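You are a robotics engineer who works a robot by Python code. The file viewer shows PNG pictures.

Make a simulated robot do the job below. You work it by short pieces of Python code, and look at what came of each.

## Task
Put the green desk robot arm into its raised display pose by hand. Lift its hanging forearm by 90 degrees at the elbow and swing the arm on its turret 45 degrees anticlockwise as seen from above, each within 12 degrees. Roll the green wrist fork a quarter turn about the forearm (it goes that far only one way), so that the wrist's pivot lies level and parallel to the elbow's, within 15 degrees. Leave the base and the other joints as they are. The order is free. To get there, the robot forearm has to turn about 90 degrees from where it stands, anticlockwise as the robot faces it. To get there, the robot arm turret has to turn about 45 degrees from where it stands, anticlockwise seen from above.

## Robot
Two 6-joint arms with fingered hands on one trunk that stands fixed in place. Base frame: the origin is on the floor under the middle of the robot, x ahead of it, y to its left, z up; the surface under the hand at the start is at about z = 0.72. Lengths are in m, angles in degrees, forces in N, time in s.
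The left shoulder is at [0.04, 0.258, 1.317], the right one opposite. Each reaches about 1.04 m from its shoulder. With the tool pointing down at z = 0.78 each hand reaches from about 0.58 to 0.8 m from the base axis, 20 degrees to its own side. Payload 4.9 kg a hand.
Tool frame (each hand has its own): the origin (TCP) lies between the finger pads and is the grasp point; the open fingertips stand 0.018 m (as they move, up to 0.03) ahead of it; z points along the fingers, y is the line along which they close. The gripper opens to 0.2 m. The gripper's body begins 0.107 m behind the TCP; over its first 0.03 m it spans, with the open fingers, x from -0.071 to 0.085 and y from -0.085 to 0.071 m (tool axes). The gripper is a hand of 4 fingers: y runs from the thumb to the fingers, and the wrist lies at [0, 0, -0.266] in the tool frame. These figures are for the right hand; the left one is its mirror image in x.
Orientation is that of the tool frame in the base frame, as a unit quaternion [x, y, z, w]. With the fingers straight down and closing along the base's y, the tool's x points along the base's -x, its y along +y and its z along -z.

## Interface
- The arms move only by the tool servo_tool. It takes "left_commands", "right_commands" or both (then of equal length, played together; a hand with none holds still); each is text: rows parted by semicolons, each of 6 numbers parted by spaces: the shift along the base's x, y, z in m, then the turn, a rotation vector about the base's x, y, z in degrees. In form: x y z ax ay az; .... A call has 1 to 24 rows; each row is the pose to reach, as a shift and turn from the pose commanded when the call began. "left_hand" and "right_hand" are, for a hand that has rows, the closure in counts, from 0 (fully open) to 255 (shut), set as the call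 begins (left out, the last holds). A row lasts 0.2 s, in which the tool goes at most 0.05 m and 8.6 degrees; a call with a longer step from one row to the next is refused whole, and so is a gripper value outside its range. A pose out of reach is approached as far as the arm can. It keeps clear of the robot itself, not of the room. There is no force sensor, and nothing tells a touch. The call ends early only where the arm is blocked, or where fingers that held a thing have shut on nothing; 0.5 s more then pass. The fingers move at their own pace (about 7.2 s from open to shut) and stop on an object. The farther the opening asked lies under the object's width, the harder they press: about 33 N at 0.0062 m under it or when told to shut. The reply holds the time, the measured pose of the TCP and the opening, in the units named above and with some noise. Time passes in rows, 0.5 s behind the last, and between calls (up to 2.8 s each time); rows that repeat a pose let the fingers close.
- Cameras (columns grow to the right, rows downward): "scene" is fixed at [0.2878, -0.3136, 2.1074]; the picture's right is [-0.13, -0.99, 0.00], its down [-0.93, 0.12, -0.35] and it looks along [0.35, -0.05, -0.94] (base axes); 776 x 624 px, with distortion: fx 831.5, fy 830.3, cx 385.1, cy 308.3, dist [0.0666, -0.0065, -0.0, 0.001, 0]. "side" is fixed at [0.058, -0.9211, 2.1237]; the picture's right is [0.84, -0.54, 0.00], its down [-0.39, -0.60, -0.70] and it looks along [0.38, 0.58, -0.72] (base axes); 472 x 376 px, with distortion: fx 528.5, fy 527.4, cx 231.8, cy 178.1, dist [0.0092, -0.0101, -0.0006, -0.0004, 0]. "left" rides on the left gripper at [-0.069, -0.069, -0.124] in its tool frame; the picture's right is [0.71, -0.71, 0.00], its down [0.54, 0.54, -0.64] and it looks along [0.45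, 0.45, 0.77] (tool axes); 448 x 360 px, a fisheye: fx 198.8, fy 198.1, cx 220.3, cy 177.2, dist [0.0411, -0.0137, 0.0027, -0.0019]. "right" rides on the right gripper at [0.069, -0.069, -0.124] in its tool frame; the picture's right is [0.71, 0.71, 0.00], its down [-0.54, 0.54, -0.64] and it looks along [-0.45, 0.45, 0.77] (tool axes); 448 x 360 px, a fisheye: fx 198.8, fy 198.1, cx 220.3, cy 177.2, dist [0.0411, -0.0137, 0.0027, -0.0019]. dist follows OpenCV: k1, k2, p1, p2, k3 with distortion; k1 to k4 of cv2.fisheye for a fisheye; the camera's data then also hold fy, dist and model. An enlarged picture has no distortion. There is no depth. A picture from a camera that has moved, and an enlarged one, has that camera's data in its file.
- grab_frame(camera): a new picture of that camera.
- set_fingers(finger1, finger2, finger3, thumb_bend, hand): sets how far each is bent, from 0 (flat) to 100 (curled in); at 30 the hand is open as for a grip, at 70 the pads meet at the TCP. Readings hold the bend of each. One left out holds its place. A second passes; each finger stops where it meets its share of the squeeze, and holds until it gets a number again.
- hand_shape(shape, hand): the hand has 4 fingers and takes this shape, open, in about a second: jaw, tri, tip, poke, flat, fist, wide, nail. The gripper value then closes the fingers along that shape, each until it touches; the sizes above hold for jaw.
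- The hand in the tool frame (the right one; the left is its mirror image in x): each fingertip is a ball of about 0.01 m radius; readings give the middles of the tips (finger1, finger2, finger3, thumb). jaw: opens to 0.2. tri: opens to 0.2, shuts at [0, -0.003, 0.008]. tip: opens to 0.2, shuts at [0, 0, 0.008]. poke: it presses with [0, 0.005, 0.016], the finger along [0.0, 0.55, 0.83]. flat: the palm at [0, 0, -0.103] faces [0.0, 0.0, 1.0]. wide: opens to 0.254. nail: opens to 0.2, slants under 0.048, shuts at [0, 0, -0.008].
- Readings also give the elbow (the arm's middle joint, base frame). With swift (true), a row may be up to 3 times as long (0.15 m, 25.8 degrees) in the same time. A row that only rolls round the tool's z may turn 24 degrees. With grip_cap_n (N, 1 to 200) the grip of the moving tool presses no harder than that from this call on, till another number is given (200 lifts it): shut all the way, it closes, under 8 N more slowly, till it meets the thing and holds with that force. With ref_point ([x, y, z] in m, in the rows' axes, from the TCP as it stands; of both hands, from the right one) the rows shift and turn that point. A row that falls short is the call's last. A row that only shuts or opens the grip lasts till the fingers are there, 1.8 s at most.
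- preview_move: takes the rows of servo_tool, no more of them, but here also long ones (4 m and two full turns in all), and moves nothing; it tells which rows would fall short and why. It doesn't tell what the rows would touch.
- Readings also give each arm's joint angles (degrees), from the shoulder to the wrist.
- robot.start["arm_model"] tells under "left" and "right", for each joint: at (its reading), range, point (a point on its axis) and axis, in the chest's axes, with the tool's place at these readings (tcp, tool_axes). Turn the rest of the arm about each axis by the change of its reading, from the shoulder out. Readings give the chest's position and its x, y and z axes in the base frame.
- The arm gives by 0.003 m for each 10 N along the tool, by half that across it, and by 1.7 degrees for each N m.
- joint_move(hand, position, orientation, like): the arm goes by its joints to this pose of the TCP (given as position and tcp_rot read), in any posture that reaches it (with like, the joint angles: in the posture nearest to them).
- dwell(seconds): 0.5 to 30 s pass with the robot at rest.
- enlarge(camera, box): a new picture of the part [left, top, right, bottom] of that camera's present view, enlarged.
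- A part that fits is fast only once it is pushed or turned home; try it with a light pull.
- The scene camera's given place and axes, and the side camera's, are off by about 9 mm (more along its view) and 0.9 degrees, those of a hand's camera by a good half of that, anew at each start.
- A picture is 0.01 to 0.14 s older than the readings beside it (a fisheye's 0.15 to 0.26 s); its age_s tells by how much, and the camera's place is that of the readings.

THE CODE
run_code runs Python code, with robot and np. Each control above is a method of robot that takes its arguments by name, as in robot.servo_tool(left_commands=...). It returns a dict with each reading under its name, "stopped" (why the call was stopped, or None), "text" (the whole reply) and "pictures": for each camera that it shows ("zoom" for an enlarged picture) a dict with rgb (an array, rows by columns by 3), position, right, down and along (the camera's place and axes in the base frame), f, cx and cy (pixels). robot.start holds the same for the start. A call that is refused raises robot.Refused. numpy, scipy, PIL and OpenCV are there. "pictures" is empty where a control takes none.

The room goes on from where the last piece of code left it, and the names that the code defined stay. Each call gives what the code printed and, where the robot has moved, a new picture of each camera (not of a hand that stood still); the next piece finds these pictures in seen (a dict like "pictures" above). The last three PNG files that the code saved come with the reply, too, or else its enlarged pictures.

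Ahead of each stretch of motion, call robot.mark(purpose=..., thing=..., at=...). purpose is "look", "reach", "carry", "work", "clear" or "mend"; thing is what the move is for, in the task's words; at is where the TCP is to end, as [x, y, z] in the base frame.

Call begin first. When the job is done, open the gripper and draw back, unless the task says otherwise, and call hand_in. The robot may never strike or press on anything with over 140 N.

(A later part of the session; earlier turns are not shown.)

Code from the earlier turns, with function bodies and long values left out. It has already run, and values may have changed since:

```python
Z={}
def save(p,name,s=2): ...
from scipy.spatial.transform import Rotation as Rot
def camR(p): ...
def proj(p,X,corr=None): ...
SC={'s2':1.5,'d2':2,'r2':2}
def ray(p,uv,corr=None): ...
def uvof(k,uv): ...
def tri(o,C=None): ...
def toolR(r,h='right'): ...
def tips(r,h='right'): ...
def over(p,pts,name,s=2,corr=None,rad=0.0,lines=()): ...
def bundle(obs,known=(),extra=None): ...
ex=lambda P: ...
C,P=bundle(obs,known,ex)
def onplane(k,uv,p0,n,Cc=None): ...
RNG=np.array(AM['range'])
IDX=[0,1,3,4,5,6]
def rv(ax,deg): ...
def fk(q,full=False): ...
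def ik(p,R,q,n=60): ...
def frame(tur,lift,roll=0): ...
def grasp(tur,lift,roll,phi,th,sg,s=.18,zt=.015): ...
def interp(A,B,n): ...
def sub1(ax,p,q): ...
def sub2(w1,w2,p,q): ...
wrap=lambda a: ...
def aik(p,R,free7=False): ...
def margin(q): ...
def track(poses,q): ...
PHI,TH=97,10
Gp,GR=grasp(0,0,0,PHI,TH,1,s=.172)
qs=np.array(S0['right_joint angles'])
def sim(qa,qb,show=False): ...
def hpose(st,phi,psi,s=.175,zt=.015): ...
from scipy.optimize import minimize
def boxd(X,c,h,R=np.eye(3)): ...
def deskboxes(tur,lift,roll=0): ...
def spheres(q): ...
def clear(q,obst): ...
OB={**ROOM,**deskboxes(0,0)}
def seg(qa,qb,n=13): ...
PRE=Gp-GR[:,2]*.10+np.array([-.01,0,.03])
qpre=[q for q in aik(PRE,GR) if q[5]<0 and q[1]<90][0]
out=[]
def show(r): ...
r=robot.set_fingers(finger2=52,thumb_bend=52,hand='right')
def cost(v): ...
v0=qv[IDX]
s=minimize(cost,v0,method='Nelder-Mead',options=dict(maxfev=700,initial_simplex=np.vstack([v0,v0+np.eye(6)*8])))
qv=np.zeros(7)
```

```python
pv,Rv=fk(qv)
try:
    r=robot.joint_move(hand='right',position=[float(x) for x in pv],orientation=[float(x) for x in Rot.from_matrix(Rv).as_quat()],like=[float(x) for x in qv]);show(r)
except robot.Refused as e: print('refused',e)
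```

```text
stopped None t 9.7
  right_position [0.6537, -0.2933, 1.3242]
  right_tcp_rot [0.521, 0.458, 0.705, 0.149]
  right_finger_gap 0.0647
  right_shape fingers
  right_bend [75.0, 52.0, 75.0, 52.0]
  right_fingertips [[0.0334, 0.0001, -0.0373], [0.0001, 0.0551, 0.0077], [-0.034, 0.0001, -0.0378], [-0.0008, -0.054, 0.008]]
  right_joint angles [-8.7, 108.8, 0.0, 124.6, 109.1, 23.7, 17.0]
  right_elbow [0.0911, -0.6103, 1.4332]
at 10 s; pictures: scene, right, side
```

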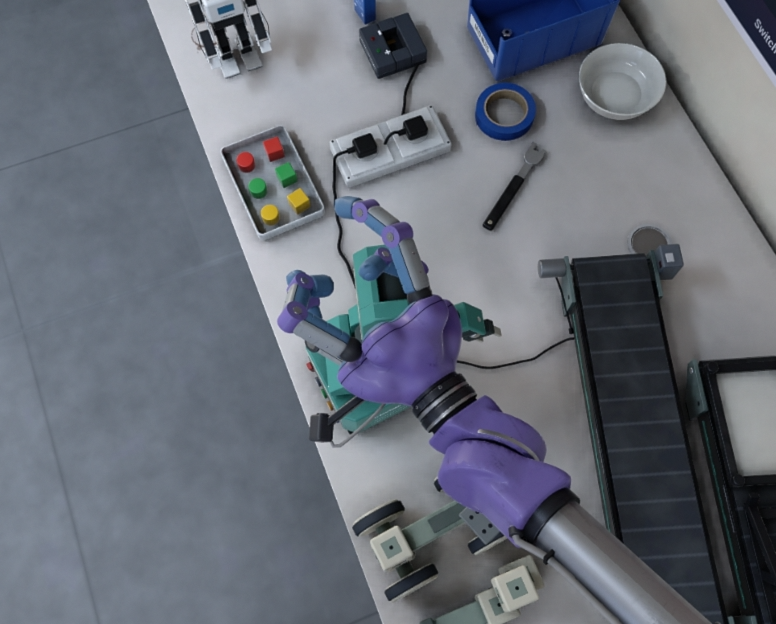

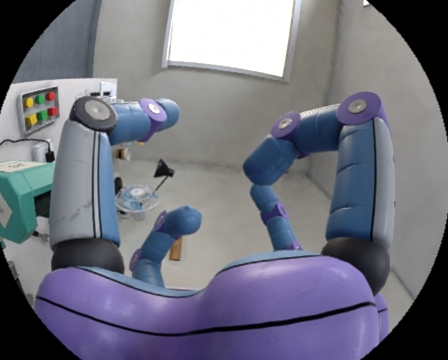

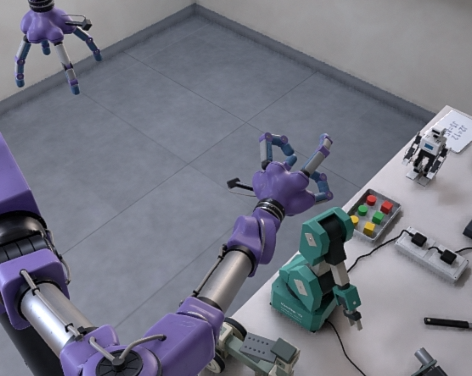

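```python
qn=np.array(r['right_joint angles']);print(np.array(aik(pv,Rv)));print(fk(qn)[0],r['right_position'])
CUR=(pv,Rv)
def rows(poses,cur=None):
    p0,R0=cur or CUR
    return '; '.join(' '.join('%.5f'%v for v in np.r_[p-p0,np.degrees(Rot.from_matrix(R@R0.T).as_rotvec())]) for p,R in poses)
pr=robot.preview_move(right_commands=rows([(PRE,GR)]));print(pr['text'])
pr=robot.preview_move(right_commands=rows([(PRE,GR),(Gp,GR)]));print(pr['text'])
pr=robot.preview_move(right_commands=rows([grasp(45,90,0,PHI,TH,1,s=.172)]));print(pr['text'])
print(np.round(seg(qn,qpre),3));sim(qn,qpre,True)
print(np.round(seg(qs,qn),3))
```

```text
[[   8.007    71.3628    0.      124.6013   65.0262  -18.2991   59.1407]
 [   8.007    71.3628    0.      124.6013 -124.1775   18.2971 -130.0775]
 [  -8.7314  108.6712    0.      124.6013  -58.6785  -23.6571 -151.3765]
 [  -8.7314  108.6712    0.      124.6013  109.3674   23.6551   16.6583]]
[ 0.6543 -0.2928  1.3256] [0.6537, -0.2933, 1.3242]
right hand would fall short: row 1 (row 1: the arm can't take that pose from this posture; short by 0.334 m and 60.0 degrees; another posture of the arm reaches the last pose)
right fingertips at the last pose, as now bent (base frame): [[0.659, -0.546, 1.102], [0.721, -0.543, 1.052], [0.657, -0.591, 1.051], [0.612, -0.526, 1.041]]
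right hand would fall short: row 1 (row 1: the arm can't take that pose from this posture; short by 0.334 m and 60.0 degrees; another posture of the arm reaches the last pose)
right fingertips at the last pose, as now bent (base frame): [[0.688, -0.473, 1.007], [0.749, -0.47, 0.957], [0.685, -0.517, 0.956], [0.641, -0.452, 0.946]]
right hand would fall short: row 1 (row 1: joint 2 at its end (1 is at the shoulder); short by 0.114 m and 50.0 degrees; another posture of the arm reaches the last pose)
right fingertips at the last pose, as now bent (base frame): [[0.77, -0.415, 1.203], [0.849, -0.409, 1.199], [0.805, -0.453, 1.247], [0.779, -0.492, 1.183]]
[0.677 1.619 0.235 0.    0.085]
0.0 [ 0.654 -0.293  1.326] [0.87 0.49 0.04] elbow [ 0.09 -0.61  1.43] wrist [ 0.42 -0.42  1.32]
0.05 [ 0.674 -0.333  1.336] [0.89 0.45 0.01] elbow [ 0.08 -0.62  1.41] wrist [ 0.44 -0.45  1.33]
0.1 [ 0.69  -0.375  1.345] [ 0.91  0.41 -0.02] elbow [ 0.08 -0.62  1.39] wrist [ 0.45 -0.48  1.35]
0.15 [ 0.702 -0.418  1.35 ] [ 0.93  0.36 -0.06] elbow [ 0.07 -0.63  1.37] wrist [ 0.45 -0.51  1.37]
0.2 [ 0.71  -0.461  1.352] [ 0.94  0.32 -0.1 ] elbow [ 0.07 -0.63  1.36] wrist [ 0.46 -0.55  1.38]
0.25 [ 0.715 -0.502  1.35 ] [ 0.95  0.28 -0.14] elbow [ 0.07 -0.63  1.34] wrist [ 0.46 -0.58  1.39]
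0.3 [ 0.717 -0.541  1.343] [ 0.95  0.25 -0.19] elbow [ 0.07 -0.63  1.32] wrist [ 0.46 -0.61  1.39]
0.35 [ 0.717 -0.576  1.331] [ 0.94  0.23 -0.24] elbow [ 0.08 -0.63  1.3 ] wrist [ 0.47 -0.64  1.39]
0.4 [ 0.715 -0.607  1.316] [ 0.93  0.23 -0.29] elbow [ 0.09 -0.63  1.28] wrist [ 0.47 -0.67  1.39]
0.45 [ 0.711 -0.632  1.297] [ 0.91  0.23 -0.34] elbow [ 0.1  -0.62  1.26] wrist [ 0.47 -0.69  1.39]
0.5 [ 0.707 -0.65   1.274] [ 0.89  0.25 -0.39] elbow [ 0.11 -0.62  1.24] wrist [ 0.47 -0.72  1.38]
0.55 [ 0.702 -0.663  1.25 ] [ 0.85  0.28 -0.44] elbow [ 0.12 -0.61  1.23] wrist [ 0.48 -0.74  1.37]
0.6 [ 0.697 -0.669  1.224] [ 0.81  0.32 -0.49] elbow [ 0.14 -0.61  1.22] wrist [ 0.48 -0.75  1.35]
0.65 [ 0.693 -0.668  1.198] [ 0.76  0.37 -0.53] elbow [ 0.15 -0.6   1.21] wrist [ 0.49 -0.77  1.34]
0.7 [ 0.689 -0.662  1.171] [ 0.71  0.43 -0.56] elbow [ 0.17 -0.59  1.2 ] wrist [ 0.5  -0.78  1.32]
0.75 [ 0.685 -0.65   1.146] [ 0.64  0.49 -0.59] elbow [ 0.19 -0.58  1.19] wrist [ 0.51 -0.78  1.3 ]
0.8 [ 0.681 -0.634  1.123] [ 0.56  0.56 -0.61] elbow [ 0.21 -0.56  1.19] wrist [ 0.53 -0.78  1.29]
0.85 [ 0.677 -0.614  1.102] [ 0.48  0.61 -0.63] elbow [ 0.23 -0.55  1.18] wrist [ 0.55 -0.78  1.27]
0.9 [ 0.673 -0.591  1.083] [ 0.39  0.67 -0.64] elbow [ 0.25 -0.54  1.18] wrist [ 0.57 -0.77  1.25]
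0.95 [ 0.669 -0.566  1.066] [ 0.29  0.71 -0.64] elbow [ 0.27 -0.52  1.19] wrist [ 0.59 -0.75  1.24]
1.0 [ 0.665 -0.541  1.052] [ 0.19  0.74 -0.65] elbow [ 0.29 -0.51  1.19] wrist [ 0.62 -0.74  1.22]
[0.662 2.955 0.222 0.012 0.121]
at 10 s; pictures: scene, side
```

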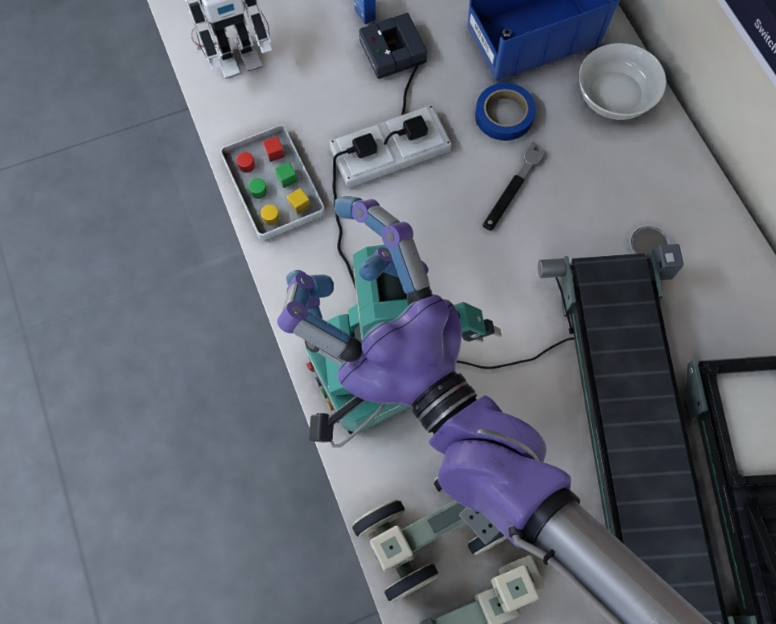

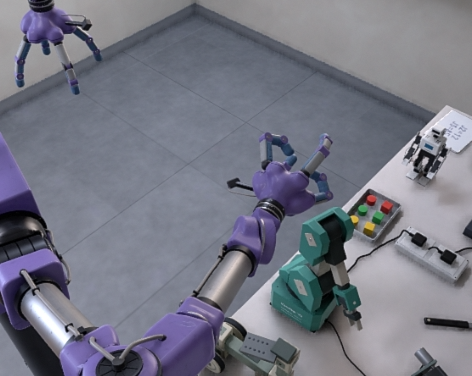

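```python
rng=np.random.default_rng(0);cands=[]
def handsph(p,R):
    S=[];r=[]
    for v,rr in [((0,0,-.266),.075),((0,0,-.19),.065),((.069,-.069,-.135),.03)]: S.append(p+R@v);r.append(rr)
    for d in ((1,0),(0,1),(-1,0),(0,-1)):
        for rad,z,rr in ((.055,-.125,.03),(.093,-.058,.012),(.06,-.03,.012)): S.append(p+R@[d[0]*rad,d[1]*rad,z]);r.append(rr)
    for y in(-.055,.055): S.append(p+R@[0,y,.008]);r.append(.012)
    return np.array(S),np.array(r)
def hclear(p,R,ob):
    S,r=handsph(p,R);return min((boxd(S,*b)-r).min() for b in ob.values())
for i in range(6000):
    t=rng.uniform(.35,.9);q=qn+(qpre-qn)*t+rng.normal(size=7)*[8,8,0,10,12,14,14]
    if q[1]>75 or margin(q)<10: continue
    p,R=fk(q)
    if len(aik(p,R))!=1: continue
    RN=RNG.copy();RNG[:,0]-=4;RNG[:,1]+=4;k=len(aik(p,R));RNG[:]=RN
    if k!=1: continue
    a=seg(qn,q)
    if a[2]>.185 or a[4]<.09: continue
    b=seg(q,qpre);sc=min(hclear(*x,OB) for x in interp(CUR,(p,R),10))
    cands.append((a[0]+b[0]+.15*(a[1]+b[1]),q,p,a,b,sc))
cands.sort(key=lambda c:c[0]);print(len(cands))
for c in cands[:15]: print(round(c[0],3),c[1].round(0),c[2].round(3),np.round(c[3],3),np.round(c[4],3),round(c[5],3))
```

```text
0
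at 10 s; pictures: none, as the robot has not moved
```

```python
for t in np.arange(.3,1.01,.1):
    q=qn+(qpre-qn)*t;p,R=fk(q);print(round(t,1),p.round(3),np.round(seg(qn,q),3),'line clear',round(min(hclear(*x,OB) for x in interp(CUR,(p,R),10)),3))
    for s in aik(p,R): print('     ',s.round(0),np.round(seg(qn,s),3))
poses=[fk(qn+(qpre-qn)*t) for t in np.linspace(0,1,25)[1:]]
pr=robot.preview_move(right_commands=rows(poses));print(pr['text']);print([k for k in pr])
```

```text
0.3 [ 0.717 -0.541  1.343] [0.262 0.361 0.022 0.    0.121] line clear 0.119
      [ 11.  89.   0.  98. 115. -26.  25.] [0.262 0.362 0.022 0.    0.121]
      [  11.   89.    0.   98.  -79.   26. -168.] [0.313 6.283 0.059 0.    0.112]
      [  9.  91.   0.  98. 119. -24.  22.] [0.261 0.358 0.02  0.    0.12 ]
      [   9.   91.    0.   98.  -73.   24. -170.] [0.302 6.279 0.051 0.    0.11 ]
0.4 [ 0.715 -0.607  1.316] [0.333 0.494 0.039 0.    0.121] line clear 0.116
      [ 18.  82.   0.  89. 117. -43.  27.] [0.333 0.494 0.039 0.    0.121]
      [  2.  98.   0.  89. 141. -28.   9.] [0.327 0.474 0.03  0.    0.107]
0.5 [ 0.707 -0.65   1.274] [0.394 0.64  0.062 0.    0.121] line clear 0.109
      [ 24.  75.   0.  80. 118. -60.  30.] [0.394 0.64  0.062 0.    0.121]
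      [ -8. 105.   0.  80. -32.  35. 159.] [0.391 0.769 0.056 0.    0.121]
0.6 [ 0.697 -0.669  1.224] [0.449 0.802 0.089 0.    0.112] line clear 0.097
      [ 31.  69.   0.  71. 120. -76.  33.] [0.449 0.802 0.089 0.    0.112]
      [  31.   69.    0.   71. -103.   76.  170.] [0.606 1.934 0.191 0.    0.112]
      [-21. 111.   0.  71. -15.  46. 146.] [0.42  0.817 0.064 0.    0.112]
0.7 [ 0.689 -0.662  1.171] [0.503 0.98  0.122 0.    0.086] line clear 0.076
      [ 37.  62.   0.  62. 122. -93.  35.] [0.503 0.98  0.122 0.    0.086]
      [  37.   62.    0.   62. -113.   93.  160.] [0.686 2.301 0.229 0.    0.086]
      [ -36.  118.    0.   62. -151.  -61.  -13.] [0.707 6.175 0.16  0.    0.025]
      [-36. 118.   0.  62.  -4.  61. 134.] [0.436 0.939 0.075 0.    0.086]
0.8 [ 0.681 -0.634  1.123] [0.559 1.176 0.158 0.    0.087] line clear 0.05
      [  44.   55.    0.   53.  124. -110.   38.] [0.559 1.176 0.158 0.    0.087]
      [  44.   55.    0.   53. -127.  110.  147.] [0.755 2.67  0.258 0.    0.087]
      [ -51.  125.    0.   53. -135.  -77.  -11.] [0.862 6.251 0.213 0.    0.019]
      [-51. 125.   0.  53.   2.  77. 125.] [0.444 1.105 0.09  0.    0.08 ]
0.9 [ 0.673 -0.591  1.083] [0.618 1.389 0.197 0.    0.087] line clear 0.027
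      [  50.   49.    0.   45.  126. -126.   41.] [0.618 1.389 0.197 0.    0.087]
      [  50.   49.    0.   45. -143.  126.  131.] [0.813 3.044 0.277 0.    0.095]
      [ -64.  131.    0.   45. -121.  -94.   -8.] [1.031 6.387 0.279 0.    0.   ]
      [-64. 131.   0.  45.   2.  94. 115.] [0.452 1.304 0.11  0.    0.069]
1.0 [ 0.665 -0.541  1.052] [0.677 1.619 0.235 0.    0.085] line clear 0.016
      [  57.   42.    0.   36.  128. -143.   43.] [0.677 1.619 0.235 0.    0.085]
every row is in reach
right fingertips at the last pose, as now bent (base frame): [[0.659, -0.546, 1.102], [0.72, -0.544, 1.052], [0.657, -0.591, 1.051], [0.612, -0.526, 1.041]]
['stopped', 'text', 'every row is in reach', 'right fingertips at the last pose, as now bent (base frame)', 'pictures']
at 10 s; pictures: scene, side
```

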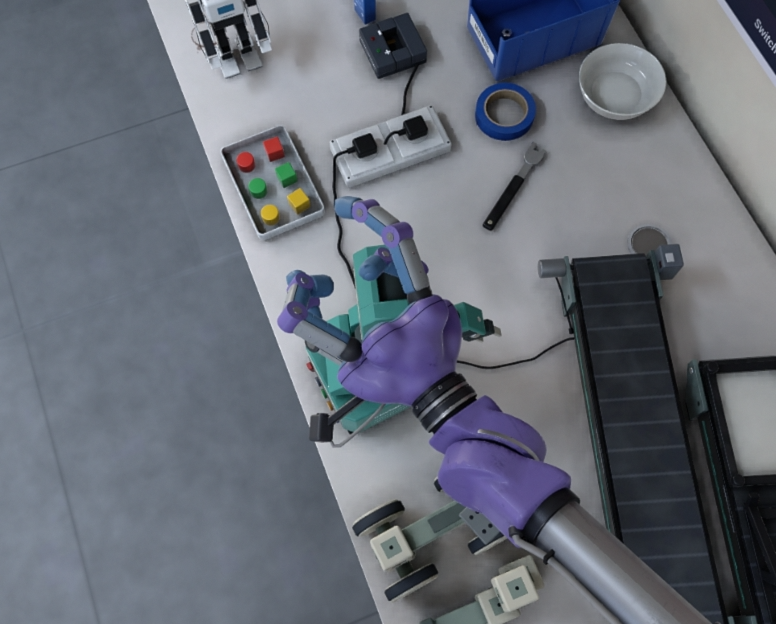

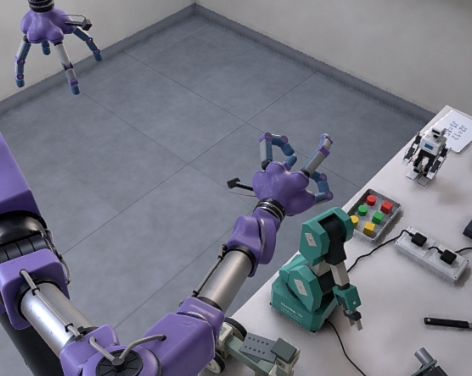

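```python
def go(poses,**kw):
    global CUR
    r=robot.servo_tool(right_commands=rows(poses),**kw);CUR=poses[-1];show(r);return r
robot.mark(purpose='reach',thing='green wrist fork',at=[float(x) for x in Gp.round(3)])
r=go(poses[:12])
q=np.array(r['right_joint angles']);RA=r
if q[1]<85 and q[5]<0 and r['stopped'] is None:
    r=go(poses[12:])
```

```text
stopped None t 11.5
  right_position [0.6998, -0.4098, 1.3471]
  right_tcp_rot [0.56, 0.457, 0.66, 0.204]
  right_finger_gap 0.0647
  right_shape fingers
  right_bend [75.0, 52.0, 75.0, 52.0]
  right_fingertips [[0.0334, 0.0001, -0.0373], [0.0001, 0.0551, 0.0077], [-0.034, 0.0001, -0.0378], [-0.0008, -0.054, 0.008]]
  right_joint angles [0.9, 98.1, 0.0, 112.1, 115.6, -0.5, 16.2]
  right_elbow [0.0705, -0.6322, 1.3703]
["right hand out of reach, approached as far as the arm can: row 4 (row 4: the arm can't take that pose from this posture; short by 0.023 m and 2.0 degrees)", "right joints allow a turn about the tool's z of: [200.0, -360.0]"]
at 11 s; pictures: scene, right, side
```

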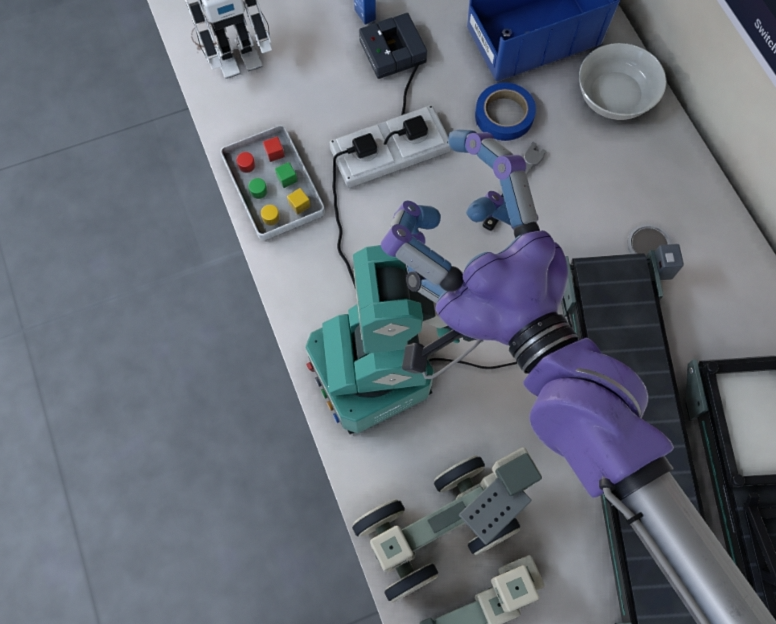

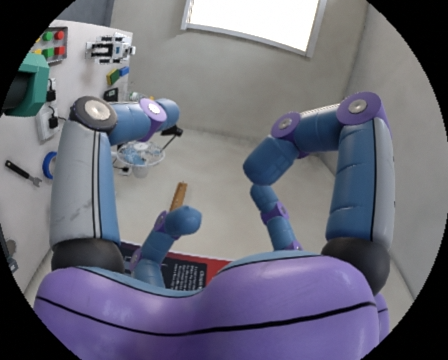

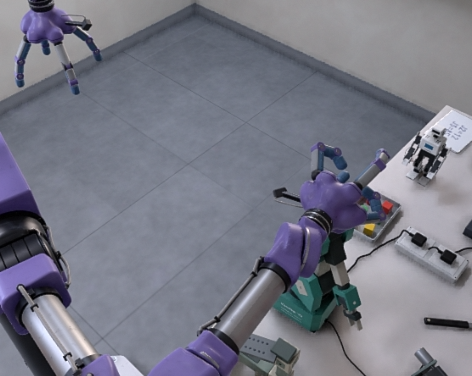

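```python
qn=np.array(r['right_joint angles']);CUR=(np.array(r['right_position']),toolR(r));cands=[]
for i in range(6000):
    t=rng.uniform(.25,.7);q=qn+(qpre-qn)*t+rng.normal(size=7)*[6,6,0,8,12,12,12]
    if q[1]>76 or margin(q)<12: continue
    p,R=fk(q)
    if len(aik(p,R))!=1: continue
    a=seg(qn,q)
    if a[2]>.15 or a[4]<.09: continue
    b=seg(q,qpre);sc=min(hclear(*x,OB) for x in interp(CUR,(p,R),10))
    cands.append((a[0]+b[0]+.15*(a[1]+b[1]),q,p,a,b,sc))
cands.sort(key=lambda c:c[0]);print(len(cands))
for c in cands[:15]: print(round(c[0],3),c[1].round(0),c[2].round(3),np.round(c[3],3),np.round(c[4],3),round(c[5],3))
```

```text
0
at 11 s; pictures: none, as the robot has not moved
```

```python
cands=[]
for i in range(2500):
    t=rng.uniform(.25,.7);q=qn+(qpre-qn)*t+rng.normal(size=7)*[4,4,0,6,10,10,14]
    if q[1]>74 or margin(q)<12: continue
    p,R=fk(q);ss=[s for s in aik(p,R) if abs(s-q).max()>2]
    far=min([abs(s-qn).max() for s in ss]+[999])
    if far<190: continue
    a=seg(qn,q)
    if a[2]>.15 or a[4]<.09: continue
    b=seg(q,qpre)
    cands.append((a[0]+b[0]+.15*(a[1]+b[1]),q,p,a,b,ss))
cands.sort(key=lambda c:c[0]);print(len(cands))
for c in cands[:12]: print(round(c[0],3),c[1].round(0),c[2].round(3),np.round(c[3],3),[s.round(0) for s in c[5]])
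```

```text
9
0.672 [ 29.  72.   0.  91. 126. -65.  58.] [ 0.693 -0.5    1.338] [0.099 0.727 0.015 0.    0.128] [array([  29.,   72.,    0.,   91.,  -89.,   65., -157.])]
0.679 [ 28.  72.   0.  90. 125. -65.  59.] [ 0.697 -0.514  1.327] [0.115 0.742 0.017 0.    0.128] [array([  28.,   72.,    0.,   90.,  -90.,   65., -156.])]
0.813 [ 32.  68.   0.  75. 118. -81.  71.] [ 0.694 -0.644  1.227] [0.289 1.023 0.051 0.    0.128] [array([  32.,   68.,    0.,   75., -108.,   81., -155.])]
0.816 [ 27.  72.   0.  78. 119. -65.  60.] [ 0.71  -0.645  1.259] [0.269 0.876 0.041 0.    0.128] [array([  27.,   72.,    0.,   78.,  -96.,   65., -155.])]
0.826 [ 29.  72.   0.  75. 125. -68.  59.] [ 0.704 -0.648  1.28 ] [0.267 0.903 0.041 0.    0.128] [array([  29.,   72.,    0.,   75.,  -92.,   68., -158.])]
0.849 [ 32.  73.   0.  74. 127. -71.  58.] [ 0.692 -0.658  1.315] [0.267 0.843 0.038 0.    0.128] [array([  32.,   73.,    0.,   74.,  -93.,   71., -162.])]
0.908 [ 38.  68.   0.  65. 121. -95.  72.] [ 0.661 -0.699  1.221] [0.356 1.117 0.068 0.    0.115] [array([  38.,   68.,    0.,   65., -117.,   95., -165.])]
0.949 [ 26.  73.   0.  69. 121. -66.  58.] [ 0.693 -0.726  1.227] [0.365 0.974 0.058 0.    0.093] [array([  26.,   73.,    0.,   69.,  -95.,   67., -158.])]
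0.959 [ 35.  68.   0.  60. 128. -88.  71.] [ 0.67  -0.708  1.211] [0.376 1.235 0.076 0.    0.107] [array([  35.,   68.,    0.,   60., -103.,   88., -160.]), array([ -28.,  112.,    0.,   60., -158.,  -62.,   31.])]
at 11 s; pictures: none, as the robot has not moved
```

```python
qv=cands[0][1];pv,Rv=fk(qv)
try:
    r=robot.joint_move(hand='right',position=[float(x) for x in pv],orientation=[float(x) for x in Rot.from_matrix(Rv).as_quat()],like=[float(x) for x in qv]);show(r);CUR=(pv,Rv)
    q=np.array(r['right_joint angles'])
    if q[1]<85 and q[5]<0:
        poses=[fk(qv+(qpre-qv)*t) for t in np.linspace(0,1,17)[1:]]
        print(np.round(seg(qv,qpre),3))
        pr=robot.preview_move(right_commands=rows(poses));print(pr['text'])
        if pr['text'].startswith('every'): r=go(poses)
except robot.Refused as e: print('refused',e)
```

```text
stopped None t 16.4
  right_position [0.6939, -0.5, 1.3388]
  right_tcp_rot [0.732, 0.334, 0.588, -0.079]
  right_finger_gap 0.0647
  right_shape fingers
  right_bend [75.0, 52.0, 75.0, 52.0]
  right_fingertips [[0.0334, 0.0001, -0.0373], [0.0001, 0.0551, 0.0077], [-0.034, 0.0001, -0.0378], [-0.0008, -0.054, 0.008]]
  right_joint angles [-4.0, 109.1, 0.0, 91.0, -16.1, 38.5, 172.4]
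  right_elbow [0.0829, -0.6117, 1.4374]
at 16 s; pictures: scene, right, side
```

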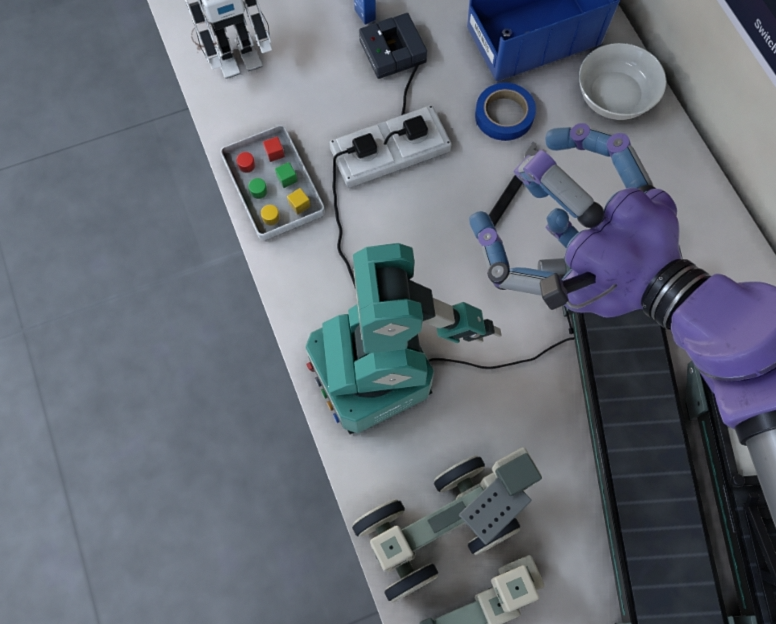

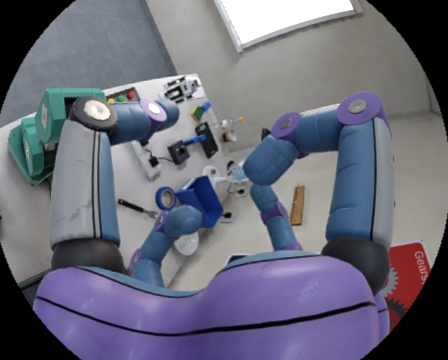

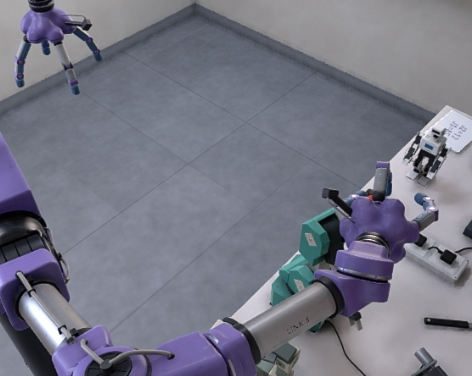

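```python
qn=np.array(r['right_joint angles'])
def lab(q): return ('U' if q[1]>90 else 'D')+('+' if q[5]>0 else '-')
def aikw(p,R,w=6):
    RN=RNG.copy();RNG[:,0]-=w;RNG[:,1]+=w;s=aik(p,R);RNG[:]=RN;return s
tests={}
for i in range(30000):
    q=rng.uniform(RNG[:,0]+12,RNG[:,1]-12);q[2]=0
    if q[3]<25: continue
    p,R=fk(q)
    if not(.45<p[0]<.9 and -.8<p[1]<-.3 and .95<p[2]<1.5): continue
    key=tuple(sorted(lab(s) for s in aikw(p,R)))
    tests.setdefault(key,[]).append((q,p,R))
for k,v in tests.items():
    print(k,len(v))
    if len(k)<=2 and 'U+' not in k:
        for q,p,R in v[:4]:
            try: print('   ',q.round(0),p.round(2),robot.preview_move(right_commands=rows([(p,R)]))['text'].split('\n')[0][28:])
            except robot.Refused as e: print(e)
```

```text
Traceback (most recent call last):
  File "code26", line 7, in <module>
    q=rng.uniform(RNG[:,0]+12,RNG[:,1]-12);q[2]=0
ValueError: high - low < 0
at 16 s; pictures: none, as the robot has not moved
```

```python
tests={}
for i in range(25000):
    q=np.zeros(7);q[IDX]=rng.uniform(RNG[IDX,0]+12,RNG[IDX,1]-12)
    if q[3]<25 or q[0]>90: continue
    p,R=fk(q)
    if not(.45<p[0]<.9 and -.8<p[1]<-.3 and .95<p[2]<1.5): continue
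    key=tuple(sorted(lab(s) for s in aikw(p,R)))
    tests.setdefault(key,[]).append((q,p,R))
for k,v in tests.items():
    print(k,len(v))
    if len(k)<=2 and 'U+' not in k:
        for q,p,R in v[:5]:
            try: print('   ',q.round(0),p.round(2),robot.preview_move(right_commands=rows([(p,R)]))['text'].split('\n')[0][28:])
            except robot.Refused as e: print(e)
```

```text
('D+', 'D-', 'U+', 'U-') 1240
('D-', 'U+', 'U-') 78
('D+', 'D-') 801
    [  27.   -0.    0.   71.  -39. -151.   29.] [ 0.53 -0.5   1.06]  row 1 (row 1: joint 6 at its end (1 is at the shoulder); short by 0.324 m and 169.0 degrees; another posture of the arm reaches the last pose)
    [  16.   53.    0.   50. -152. -108. -136.] [ 0.59 -0.61  1.17]  row 1 (row 1: joint 6 at its end (1 is at the shoulder); short by 0.222 m and 141.0 degrees; another posture of the arm reaches the last pose)
    [ 21.  -9.   0.  77.  -8. 148.  88.] [ 0.49 -0.4   1.11]  row 1 (row 1: joint 6 at its end (1 is at the shoulder); short by 0.311 m and 171.0 degrees; another posture of the arm reaches the last pose)
    [ 47.  56.   0.  30. -72.  80. -73.] [ 0.72 -0.77  1.22]  row 1 (row 1: joint 6 at its end (1 is at the shoulder); short by 0.217 m and 110.0 degrees; another posture of the arm reaches the last pose)
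    [  24.   36.    0.   78. -139.  -88.  115.] [ 0.6  -0.47  1.38]  row 1 (row 1: joint 5 at its end (1 is at the shoulder); short by 0.044 m and 64.0 degrees; another posture of the arm reaches the last pose)
('D+',) 18
    [ 22.  -8.   0.  90.  75. 111. -70.] [ 0.63 -0.43  0.98]  row 1 (row 1: joint 6 at its end (1 is at the shoulder); short by 0.365 m and 114.0 degrees; another posture of the arm reaches the last pose)
    [  44.   25.    0.   56. -147.  109.  -72.] [ 0.76 -0.33  0.98]  row 1 (row 1: joint 6 at its end (1 is at the shoulder); short by 0.392 m and 129.0 degrees; another posture of the arm reaches the last pose)
    [-25.  52.   0.  98. -37.  69. -24.] [ 0.48 -0.31  0.97]  row 1 (row 1: joint 6 at its end (1 is at the shoulder); short by 0.458 m and 141.0 degrees; another posture of the arm reaches the last pose)
    [ 40.  28.   0.  45. -50.  91. 112.] [ 0.77 -0.43  1.22]  row 1 (row 1: joint 1 at its end (1 is at the shoulder); short by 0.039 m and 16.0 degrees; another posture of the arm reaches the last pose)
    [ 7. 33.  0. 85.  4.  3. 60.] [ 0.77 -0.51  1.02]  row 1 (row 1: joint 1 at its end (1 is at the shoulder); short by 0.034 m and 6.0 degrees; another posture of the arm reaches the last pose)
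('D+', 'D-', 'U-') 66
('D+', 'U+', 'U-') 80
() 14
    [ -28.   90.    0.   85.  -75. -111. -143.] [ 0.54 -0.6   1.33]  row 1 (row 1: joint 6 at its end (1 is at the shoulder); short by 0.185 m and 122.0 degrees; another posture of the arm reaches the last pose)
    [-44.  90.   0. 103.  62.  33.  66.] [ 0.59 -0.48  0.96]  row 1 (row 1: joint 6 at its end (1 is at the shoulder); short by 0.39 m and 10.0 degrees; another posture of the arm reaches the last pose)
    [-17.  90.   0.  96.  95.  11.  19.] [ 0.72 -0.6   1.16]  row 1 (row 1: joint 6 at its end (1 is at the shoulder); short by 0.182 m and 41.0 degrees; another posture of the arm reaches the last pose)
    [   8.   90.    0.  104.   75.  -32. -152.] [ 0.72 -0.55  1.3 ]  row 1 (row 1: joint 6 at its end (1 is at the shoulder); short by 0.065 m and 111.0 degrees; another posture of the arm reaches the last pose)
    [ 13.  90.   0. 102. -55.  41.  41.] [ 0.67 -0.43  1.35] 
('D+', 'D-', 'U+') 56
('U+', 'U-') 25
('U+',) 3
('D-',) 10
    [ 44.  33.   0.  53.  57. -51.  27.] [ 0.88 -0.62  1.02]  row 1 (row 1: joint 1 at its end (1 is at the shoulder); short by 0.034 m and 4.0 degrees; another posture of the arm reaches the last pose)
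    [  50.   34.    0.   33. -146.  -18.    9.] [ 0.87 -0.79  1.17]  row 1 (row 1: joint 1 at its end (1 is at the shoulder); short by 0.136 m and 46.0 degrees; another posture of the arm reaches the last pose)
    [ 39.  21.   0. 108.  61. -98. -81.] [ 0.77 -0.3   1.26]  row 1 (row 1: joint 2 at its end (1 is at the shoulder); short by 0.059 m and 45.0 degrees; another posture of the arm reaches the last pose)
    [  11.   52.    0.   62. -135. -121.   81.] [ 0.53 -0.54  1.22]  row 1 (row 1: joint 1, 5 at its end (1 is at the shoulder); short by 0.035 m and 17.0 degrees; another posture of the arm reaches the last pose)
    [  69.   31.    0.   32.   81. -115.   -8.] [ 0.79 -0.53  1.07]  row 1 (row 1: joint 1, 2 at its end (1 is at the shoulder); short by 0.029 m and 7.0 degrees; another posture of the arm reaches the last pose)
('D-', 'U+') 4
('D+', 'U+') 6
('D-', 'U-') 4
    [-30. 114.   0.  92.  12. -41. 158.] [ 0.72 -0.75  1.18]  row 1 (row 1: joint 6 at its end (1 is at the shoulder); short by 0.289 m and 68.0 degrees; another posture of the arm reaches the last pose)
    [ -3. 115.   0. 125. -34. -52.  27.] [ 0.65 -0.35  1.48]  row 1 (row 1: joint 6 at its end (1 is at the shoulder); short by 0.189 m and 134.0 degrees; another posture of the arm reaches the last pose)
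    [ 34.  53.   0. 132.  51. -82.  78.] [ 0.64 -0.37  1.44]  row 1 (row 1: joint 6 at its end (1 is at the shoulder); short by 0.17 m and 60.0 degrees; another posture of the arm reaches the last pose)
    [-14.  62.   0. 127.  42. -88.  65.] [ 0.55 -0.5   0.98]  row 1 (row 1: joint 6 at its end (1 is at the shoulder); short by 0.383 m and 86.0 degrees; another posture of the arm reaches the last pose)
('D+', 'U-') 1
    [  35.   51.    0.  110.   97.  139. -105.] [ 0.5  -0.73  1.38]  row 1 (row 1: joint 6 at its end (1 is at the shoulder); short by 0.296 m and 118.0 degrees; another posture of the arm reaches the last pose)
at 16 s; pictures: scene, side
```

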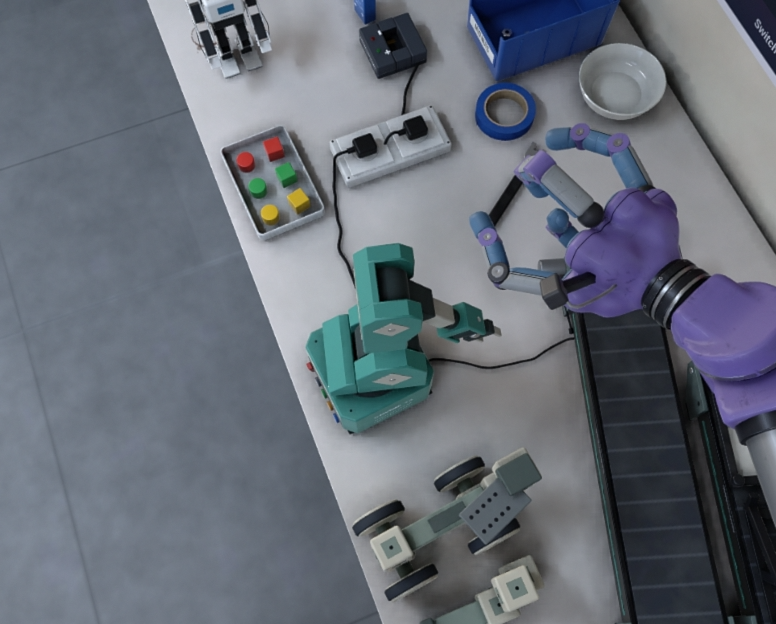

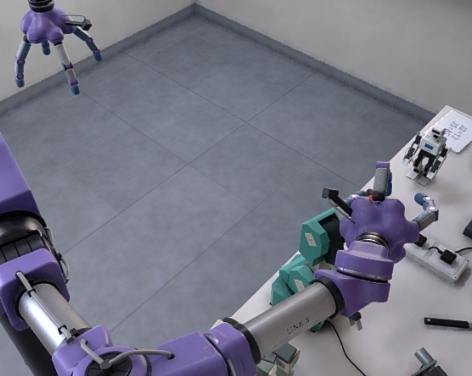

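```python
cands=[]
for i in range(40000):
    t=rng.uniform(.5,1.0);q=qn+(qpre-qn)*t+rng.normal(size=7)*[12,14,0,10,25,25,25]
    if q[1]>70 or q[5]>-25 or margin(q)<10: continue
    p,R=fk(q)
    if len(aikw(p,R,5))!=1: continue
    a=seg(qn,q)
    if a[2]>.18 or a[4]<.07: continue
    b=seg(q,qpre)
    if b[4]<.06: continue
    sc=min(hclear(*x,OB) for x in interp(CUR,(p,R),10))
    cands.append((a[0]+b[0]+.15*(a[1]+b[1]),q,p,a,b,sc))
cands.sort(key=lambda c:c[0]);print(len(cands),np.round(seg(qn,qpre),3),[s.round(0) for s in aikw(PRE,GR,16)])
for c in cands[:20]: print(round(c[0],3),c[1].round(0),c[2].round(3),np.round(c[3],3),np.round(c[4],3),round(c[5],3))
```

```text
0 [ 1.236  4.156  0.481  0.023 -0.046] [array([  57.,   42.,    0.,   36.,  128., -143.,   43.]), array([  57.,   42.,    0.,   36., -165.,  143.,  111.]), array([ -75.,  138.,    0.,   36., -111., -109.,   -5.]), array([-75., 138.,   0.,  36.,  -2., 109., 105.])]
at 16 s; pictures: none, as the robot has not moved
```

```python
cands=[];nu=0
for i in range(60000):
    q=np.zeros(7);q[IDX]=rng.uniform([15,10,35,-20,-130,-60],[75,65,120,150,-15,160])
    p,R=fk(q)
    if not(.5<p[0]<.95 and -.8<p[1]<-.4 and 1.05<p[2]<1.5): continue
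    if len(aikw(p,R,4))!=1: continue
    nu+=1
    a=seg(qn,q)
    if a[2]>.19 or a[4]<.06: continue
    b=seg(q,qpre)
    if b[4]<.04: continue
    sc=min(hclear(*x,OB) for x in interp(CUR,(p,R),10))
    cands.append((a[0]+b[0]+.15*(a[1]+b[1]),q,p,a,b,sc))
cands.sort(key=lambda c:c[0]);print(nu,len(cands))
for c in cands[:20]: print(round(c[0],3),c[1].round(0),c[2].round(3),np.round(c[3],3),np.round(c[4],3),round(c[5],3))
```

```text
571 20
1.146 [ 33.  47.   0. 110.  34. -73.  91.] [ 0.74  -0.542  1.364] [0.238 1.5   0.083 0.    0.076] [0.394 1.926 0.093 0.    0.076] 0.164
1.362 [ 47.  43.   0. 100.  29. -66.  80.] [ 0.758 -0.59   1.488] [0.31  1.613 0.078 0.    0.113] [0.511 1.997 0.104 0.    0.085] 0.195
1.39 [ 47.  26.   0.  90.  27. -62.  99.] [ 0.856 -0.495  1.369] [0.436 1.519 0.182 0.    0.066] [0.438 1.92  0.097 0.    0.045] 0.178
1.407 [ 51.  29.   0.  97.  25. -65.  97.] [ 0.811 -0.5    1.475] [0.371 1.465 0.151 0.    0.087] [0.515 2.009 0.106 0.    0.075] 0.193
1.409 [ 51.  29.   0.  94.  41. -61.  71.] [ 0.833 -0.448  1.457] [0.432 1.518 0.178 0.    0.086] [0.502 1.647 0.098 0.    0.064] 0.189
1.453 [ 48.  26.   0.  88.  14. -86.  52.] [ 0.807 -0.596  1.307] [0.469 2.329 0.177 0.    0.07 ] [0.367 1.788 0.084 0.011 0.062] 0.128
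1.493 [ 51.  25.   0.  85.  14. -39.  56.] [ 0.872 -0.504  1.453] [0.413 1.574 0.164 0.    0.076] [0.548 1.972 0.13  0.    0.065] 0.187
1.521 [ 52.  19.   0.  93.  -5. -79.  41.] [ 0.789 -0.56   1.428] [0.359 2.396 0.132 0.    0.068] [0.494 2.059 0.114 0.008 0.059] 0.186
1.54 [ 48.  49.   0.  80.  23. -57.  85.] [ 0.77  -0.765  1.415] [0.444 1.778 0.095 0.    0.134] [0.508 2.142 0.109 0.    0.085] 0.195
1.54 [ 40.  58.   0.  84.  23. -47.  90.] [ 0.738 -0.787  1.431] [0.391 1.637 0.077 0.    0.144] [0.559 2.3   0.138 0.    0.053] 0.197
1.563 [ 54.  24.   0.  83.   5. -66.  38.] [ 0.849 -0.586  1.405] [0.454 2.261 0.173 0.    0.087] [0.481 1.926 0.108 0.003 0.064] 0.184
1.569 [ 53.  21.   0.  92.  27. -55.  19.] [ 0.853 -0.421  1.477] [0.444 1.997 0.171 0.    0.074] [0.555 1.808 0.119 0.    0.051] 0.187
1.589 [  62.   28.    0.  105.   27. -125.   85.] [ 0.651 -0.586  1.492] [0.436 2.365 0.138 0.    0.121] [0.49  2.062 0.086 0.    0.085] 0.195
1.605 [ 56.  28.   0.  87.  22. -58. 142.] [ 0.841 -0.541  1.493] [0.439 1.656 0.172 0.    0.104] [0.542 2.503 0.11  0.    0.074] 0.2
1.717 [  57.   28.    0.  101.    1. -120.   85.] [ 0.602 -0.662  1.471] [0.443 2.621 0.115 0.    0.106] [0.515 2.445 0.103 0.002 0.083] 0.195
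1.722 [ 61.  24.   0.  88. -11. -99.  60.] [ 0.688 -0.672  1.483] [0.436 2.72  0.103 0.    0.11 ] [0.536 2.284 0.112 0.004 0.078] 0.196
1.803 [ 48.  25.   0.  76.   5. -25. -50.] [ 0.902 -0.541  1.376] [0.439 3.036 0.173 0.    0.065] [0.522 2.579 0.14  0.01  0.054] 0.117
1.805 [ 53.  23.   0.  76.  -2. -20. -21.] [ 0.891 -0.515  1.475] [0.429 2.626 0.164 0.    0.079] [0.613 2.464 0.158 0.001 0.059] 0.163
1.843 [ 66.  28.   0.  60.  -9. -63.  37.] [ 0.845 -0.74   1.392] [0.626 2.66  0.188 0.    0.131] [0.513 2.035 0.112 0.008 0.074] 0.189
1.852 [  57.   20.    0.   72.  -19. -112.   76.] [ 0.692 -0.695  1.303] [0.627 3.007 0.187 0.005 0.086] [0.419 2.37  0.105 0.041 0.07 ] 0.161
at 16 s; pictures: none, as the robot has not moved
```

```python
def others(q):
    p,R=fk(q);ss=[s for s in aikw(p,R,30) if abs(s-q).max()>3]
    return ss,min([np.maximum(RNG[:,0]-s,s-RNG[:,1])[IDX].max() for s in ss]+[30])
def cost(v):
    q=np.zeros(7);q[IDX]=v
    L,A,dev,sink,cl=seg(qn,q);c=L+.15*A+20*max(0,dev-.15)+20*max(0,sink-.02)+20*max(0,.075-cl)
    L,A,dev,sink,cl=seg(q,qpre);c+=L+.15*A+20*max(0,.07-cl)
    return c+max(0,30+q[5])*.05+max(0,q[1]-70)*.05+max(0,10-margin(q))*.05+.2*max(0,6.5-others(q)[1])
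out=[]
for c in cands[:5]:
    v0=c[1][IDX]
    for k in range(2):
        s=minimize(cost,v0,method='Nelder-Mead',options=dict(maxfev=350,initial_simplex=np.vstack([v0,v0+np.eye(6)*4])));v0=s.x
    q=np.zeros(7);q[IDX]=s.x;out.append((s.fun,q));print(round(s.fun,3),q.round(1),fk(q)[0],np.round(seg(qn,q),3),np.round(seg(q,qpre),3),[x.round(0) for x in others(q)[0]],others(q)[1])
```

```text
1.005 [ 21.2  55.2   0.  124.5  48.6 -73.  109.1] [ 0.6882 -0.4201  1.3028] [0.194 1.173 0.053 0.    0.098] [0.367 1.791 0.089 0.    0.07 ] [array([  21.,   55.,    0.,  124., -172.,   73., -111.]), array([  -8.,  125.,    0.,  124.,   21.,  -41., -179.]), array([ -8., 125.,   0., 124., 179.,  41., -20.])] 6.504602629908845
1.004 [ 19.6  55.4   0.  123.   42.2 -69.  105. ] [ 0.6969 -0.4411  1.3019] [0.171 1.17  0.05  0.    0.098] [0.376 1.875 0.097 0.001 0.07 ] [array([  20.,   55.,    0.,  123., -176.,   69., -113.]), array([ -11.,  125.,    0.,  123.,   17.,  -45., -179.]), array([-11., 125.,   0., 123., 173.,  45., -22.])] 6.509805762060239
1.424 [ 51.6  26.5   0.   98.6  24.9 -63.5  76.5] [ 0.8077 -0.4707  1.4957] [0.371 1.52  0.15  0.    0.084] [0.542 1.89  0.113 0.    0.07 ] [array([  52.,   27.,    0.,   99.,  171.,   63., -138.]), array([ -20.,  154.,    0.,   99.,   11.,  -45., -147.]), array([-20., 154.,   0.,  99., 168.,  45.,  10.])] 6.502307136628019
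1.4 [ 49.4  26.5   0.   98.6  24.8 -63.4  60.9] [ 0.8141 -0.4707  1.4658] [0.363 1.651 0.15  0.    0.075] [0.516 1.821 0.11  0.    0.07 ] [array([  49.,   27.,    0.,   99.,  171.,   63., -153.]), array([ -22.,  154.,    0.,   99.,   11.,  -45., -162.]), array([-22., 154.,   0.,  99., 168.,  45.,  -5.])] 6.500026488368633
1.407 [ 49.5  26.5   0.   96.8  22.2 -59.1  66.1] [ 0.8208 -0.4793  1.47  ] [0.363 1.579 0.148 0.    0.075] [0.525 1.878 0.114 0.    0.07 ] [array([  49.,   27.,    0.,   97.,  171.,   59., -146.]), array([ -24.,  154.,    0.,   97.,   11.,  -47., -154.]), array([-24., 154.,   0.,  97., 166.,  47.,   1.])] 6.5000002119790565
at 16 s; pictures: none, as the robot has not moved
```

```python
qv=out[1][1];pv,Rv=fk(qv)
robot.mark(purpose='reach',thing='green wrist fork',at=[float(x) for x in Gp.round(3)])
try:
    r=robot.joint_move(hand='right',position=[float(x) for x in pv],orientation=[float(x) for x in Rot.from_matrix(Rv).as_quat()],like=[float(x) for x in qv]);show(r);CUR=(pv,Rv)
    q=np.array(r['right_joint angles'])
    if q[1]<85 and q[5]<0:
        poses=[fk(qv+(qpre-qv)*t) for t in np.linspace(0,1,19)[1:]]
        pr=robot.preview_move(right_commands=rows(poses));print(pr['text'])
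        if pr['text'].startswith('every'): r=go(poses)
except robot.Refused as e: print('refused',e)
```

```text
refused it found no way there; nothing moved
at 16 s; pictures: scene, side
```

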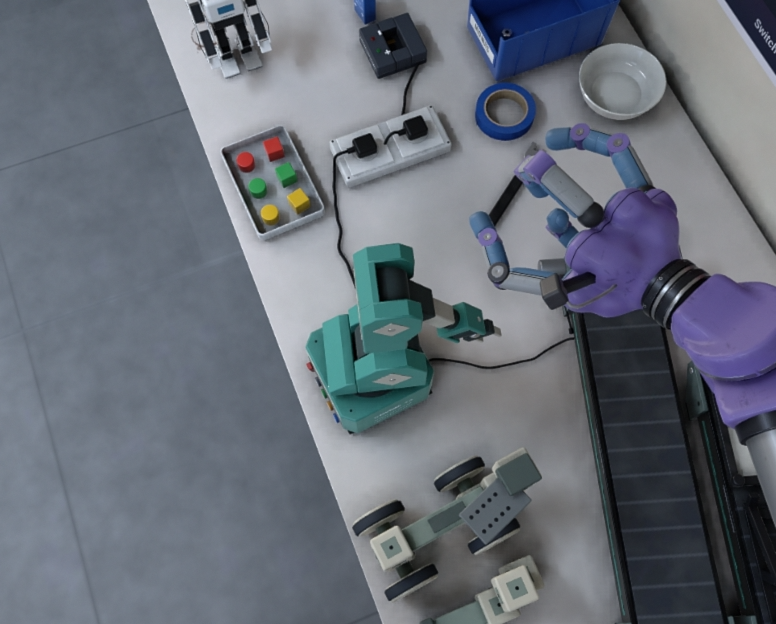

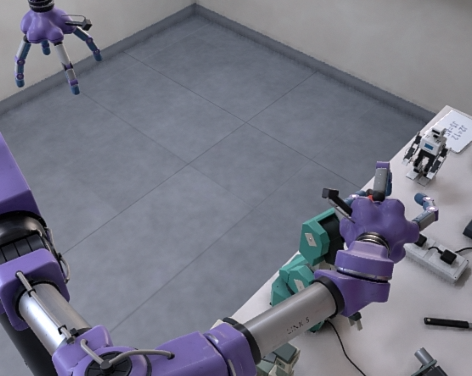

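```python
for uv in [(140,200),(775,220),(896,225)]: print('table end',onplane('r8',uv,[0,0,.72],[0,0,1]))
for uv in [(632,0),(765,215),(742,0),(305,0),(330,20)]:
    print(uv,[onplane('r8',uv,[0,0,z],[0,0,1]).round(2) for z in (0,.72,1.0,1.3)])
for q in np.linspace(qn,qv,8): print(q.round(0),fk(q,True)[2][2],proj(Z['d0'],fk(q,True)[2][2],C['d']))
save(robot.enlarge(camera='side',box=[0,200,220,376])['pictures']['zoom'],'a.png',2)
save(robot.grab_frame(camera='left')['pictures']['left'],'b.png',2)
save(robot.enlarge(camera='left',box=[280,0,448,200])['pictures']['zoom'],'c.png',2)
```

```text
table end [ 0.2634 -1.2112  0.72  ]
table end [ 0.1372 -0.7323  0.72  ]
table end [ 0.1132 -0.6392  0.72  ]
(632, 0) [array([-0.17, -1.17,  0.  ]), array([ 0.08, -0.82,  0.72]), array([ 0.17, -0.69,  1.  ]), array([ 0.28, -0.54,  1.3 ])]
(765, 215) [array([-0.05, -1.  ,  0.  ]), array([ 0.14, -0.74,  0.72]), array([ 0.21, -0.64,  1.  ]), array([ 0.29, -0.53,  1.3 ])]
(742, 0) [array([-0.21, -1.02,  0.  ]), array([ 0.06, -0.75,  0.72]), array([ 0.16, -0.64,  1.  ]), array([ 0.27, -0.53,  1.3 ])]
(305, 0) [array([-0.05, -1.61,  0.  ]), array([ 0.14, -1.04,  0.72]), array([ 0.21, -0.82,  1.  ]), array([ 0.29, -0.58,  1.3 ])]
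(330, 20) [array([-0.04, -1.58,  0.  ]), array([ 0.14, -1.03,  0.72]), array([ 0.21, -0.81,  1.  ]), array([ 0.29, -0.58,  1.3 ])]
[ -4. 109.   0.  91. -16.  38. 172.] [ 0.0812 -0.6107  1.437 ] [[118.4152 398.8503]]
[ -1. 101.   0.  96.  -8.  23. 163.] [ 0.0736 -0.6239  1.3911] [[122.6747 424.2087]]
[  3.  94.   0. 100.   1.   8. 153.] [ 0.0716 -0.6304  1.3435] [[128.5309 441.6701]]
[  6.  86.   0. 105.   9.  -8. 144.] [ 0.0753 -0.6304  1.2957] [[135.5579 451.226 ]]
[  9.  78.   0. 109.  17. -23. 134.] [ 0.0847 -0.6237  1.249 ] [[143.2582 453.4654]]
[ 13.  71.   0. 114.  26. -38. 124.] [ 0.0993 -0.6104  1.2049] [[151.1353 449.3343]]
[ 16.  63.   0. 118.  34. -54. 115.] [ 0.1187 -0.5908  1.1645] [[158.7386 439.9242]]
[ 20.  55.   0. 123.  42. -69. 105.] [ 0.1419 -0.5653  1.129 ] [[165.6835 426.3203]]
at 16 s; pictures: a.png, b.png, c.png
```

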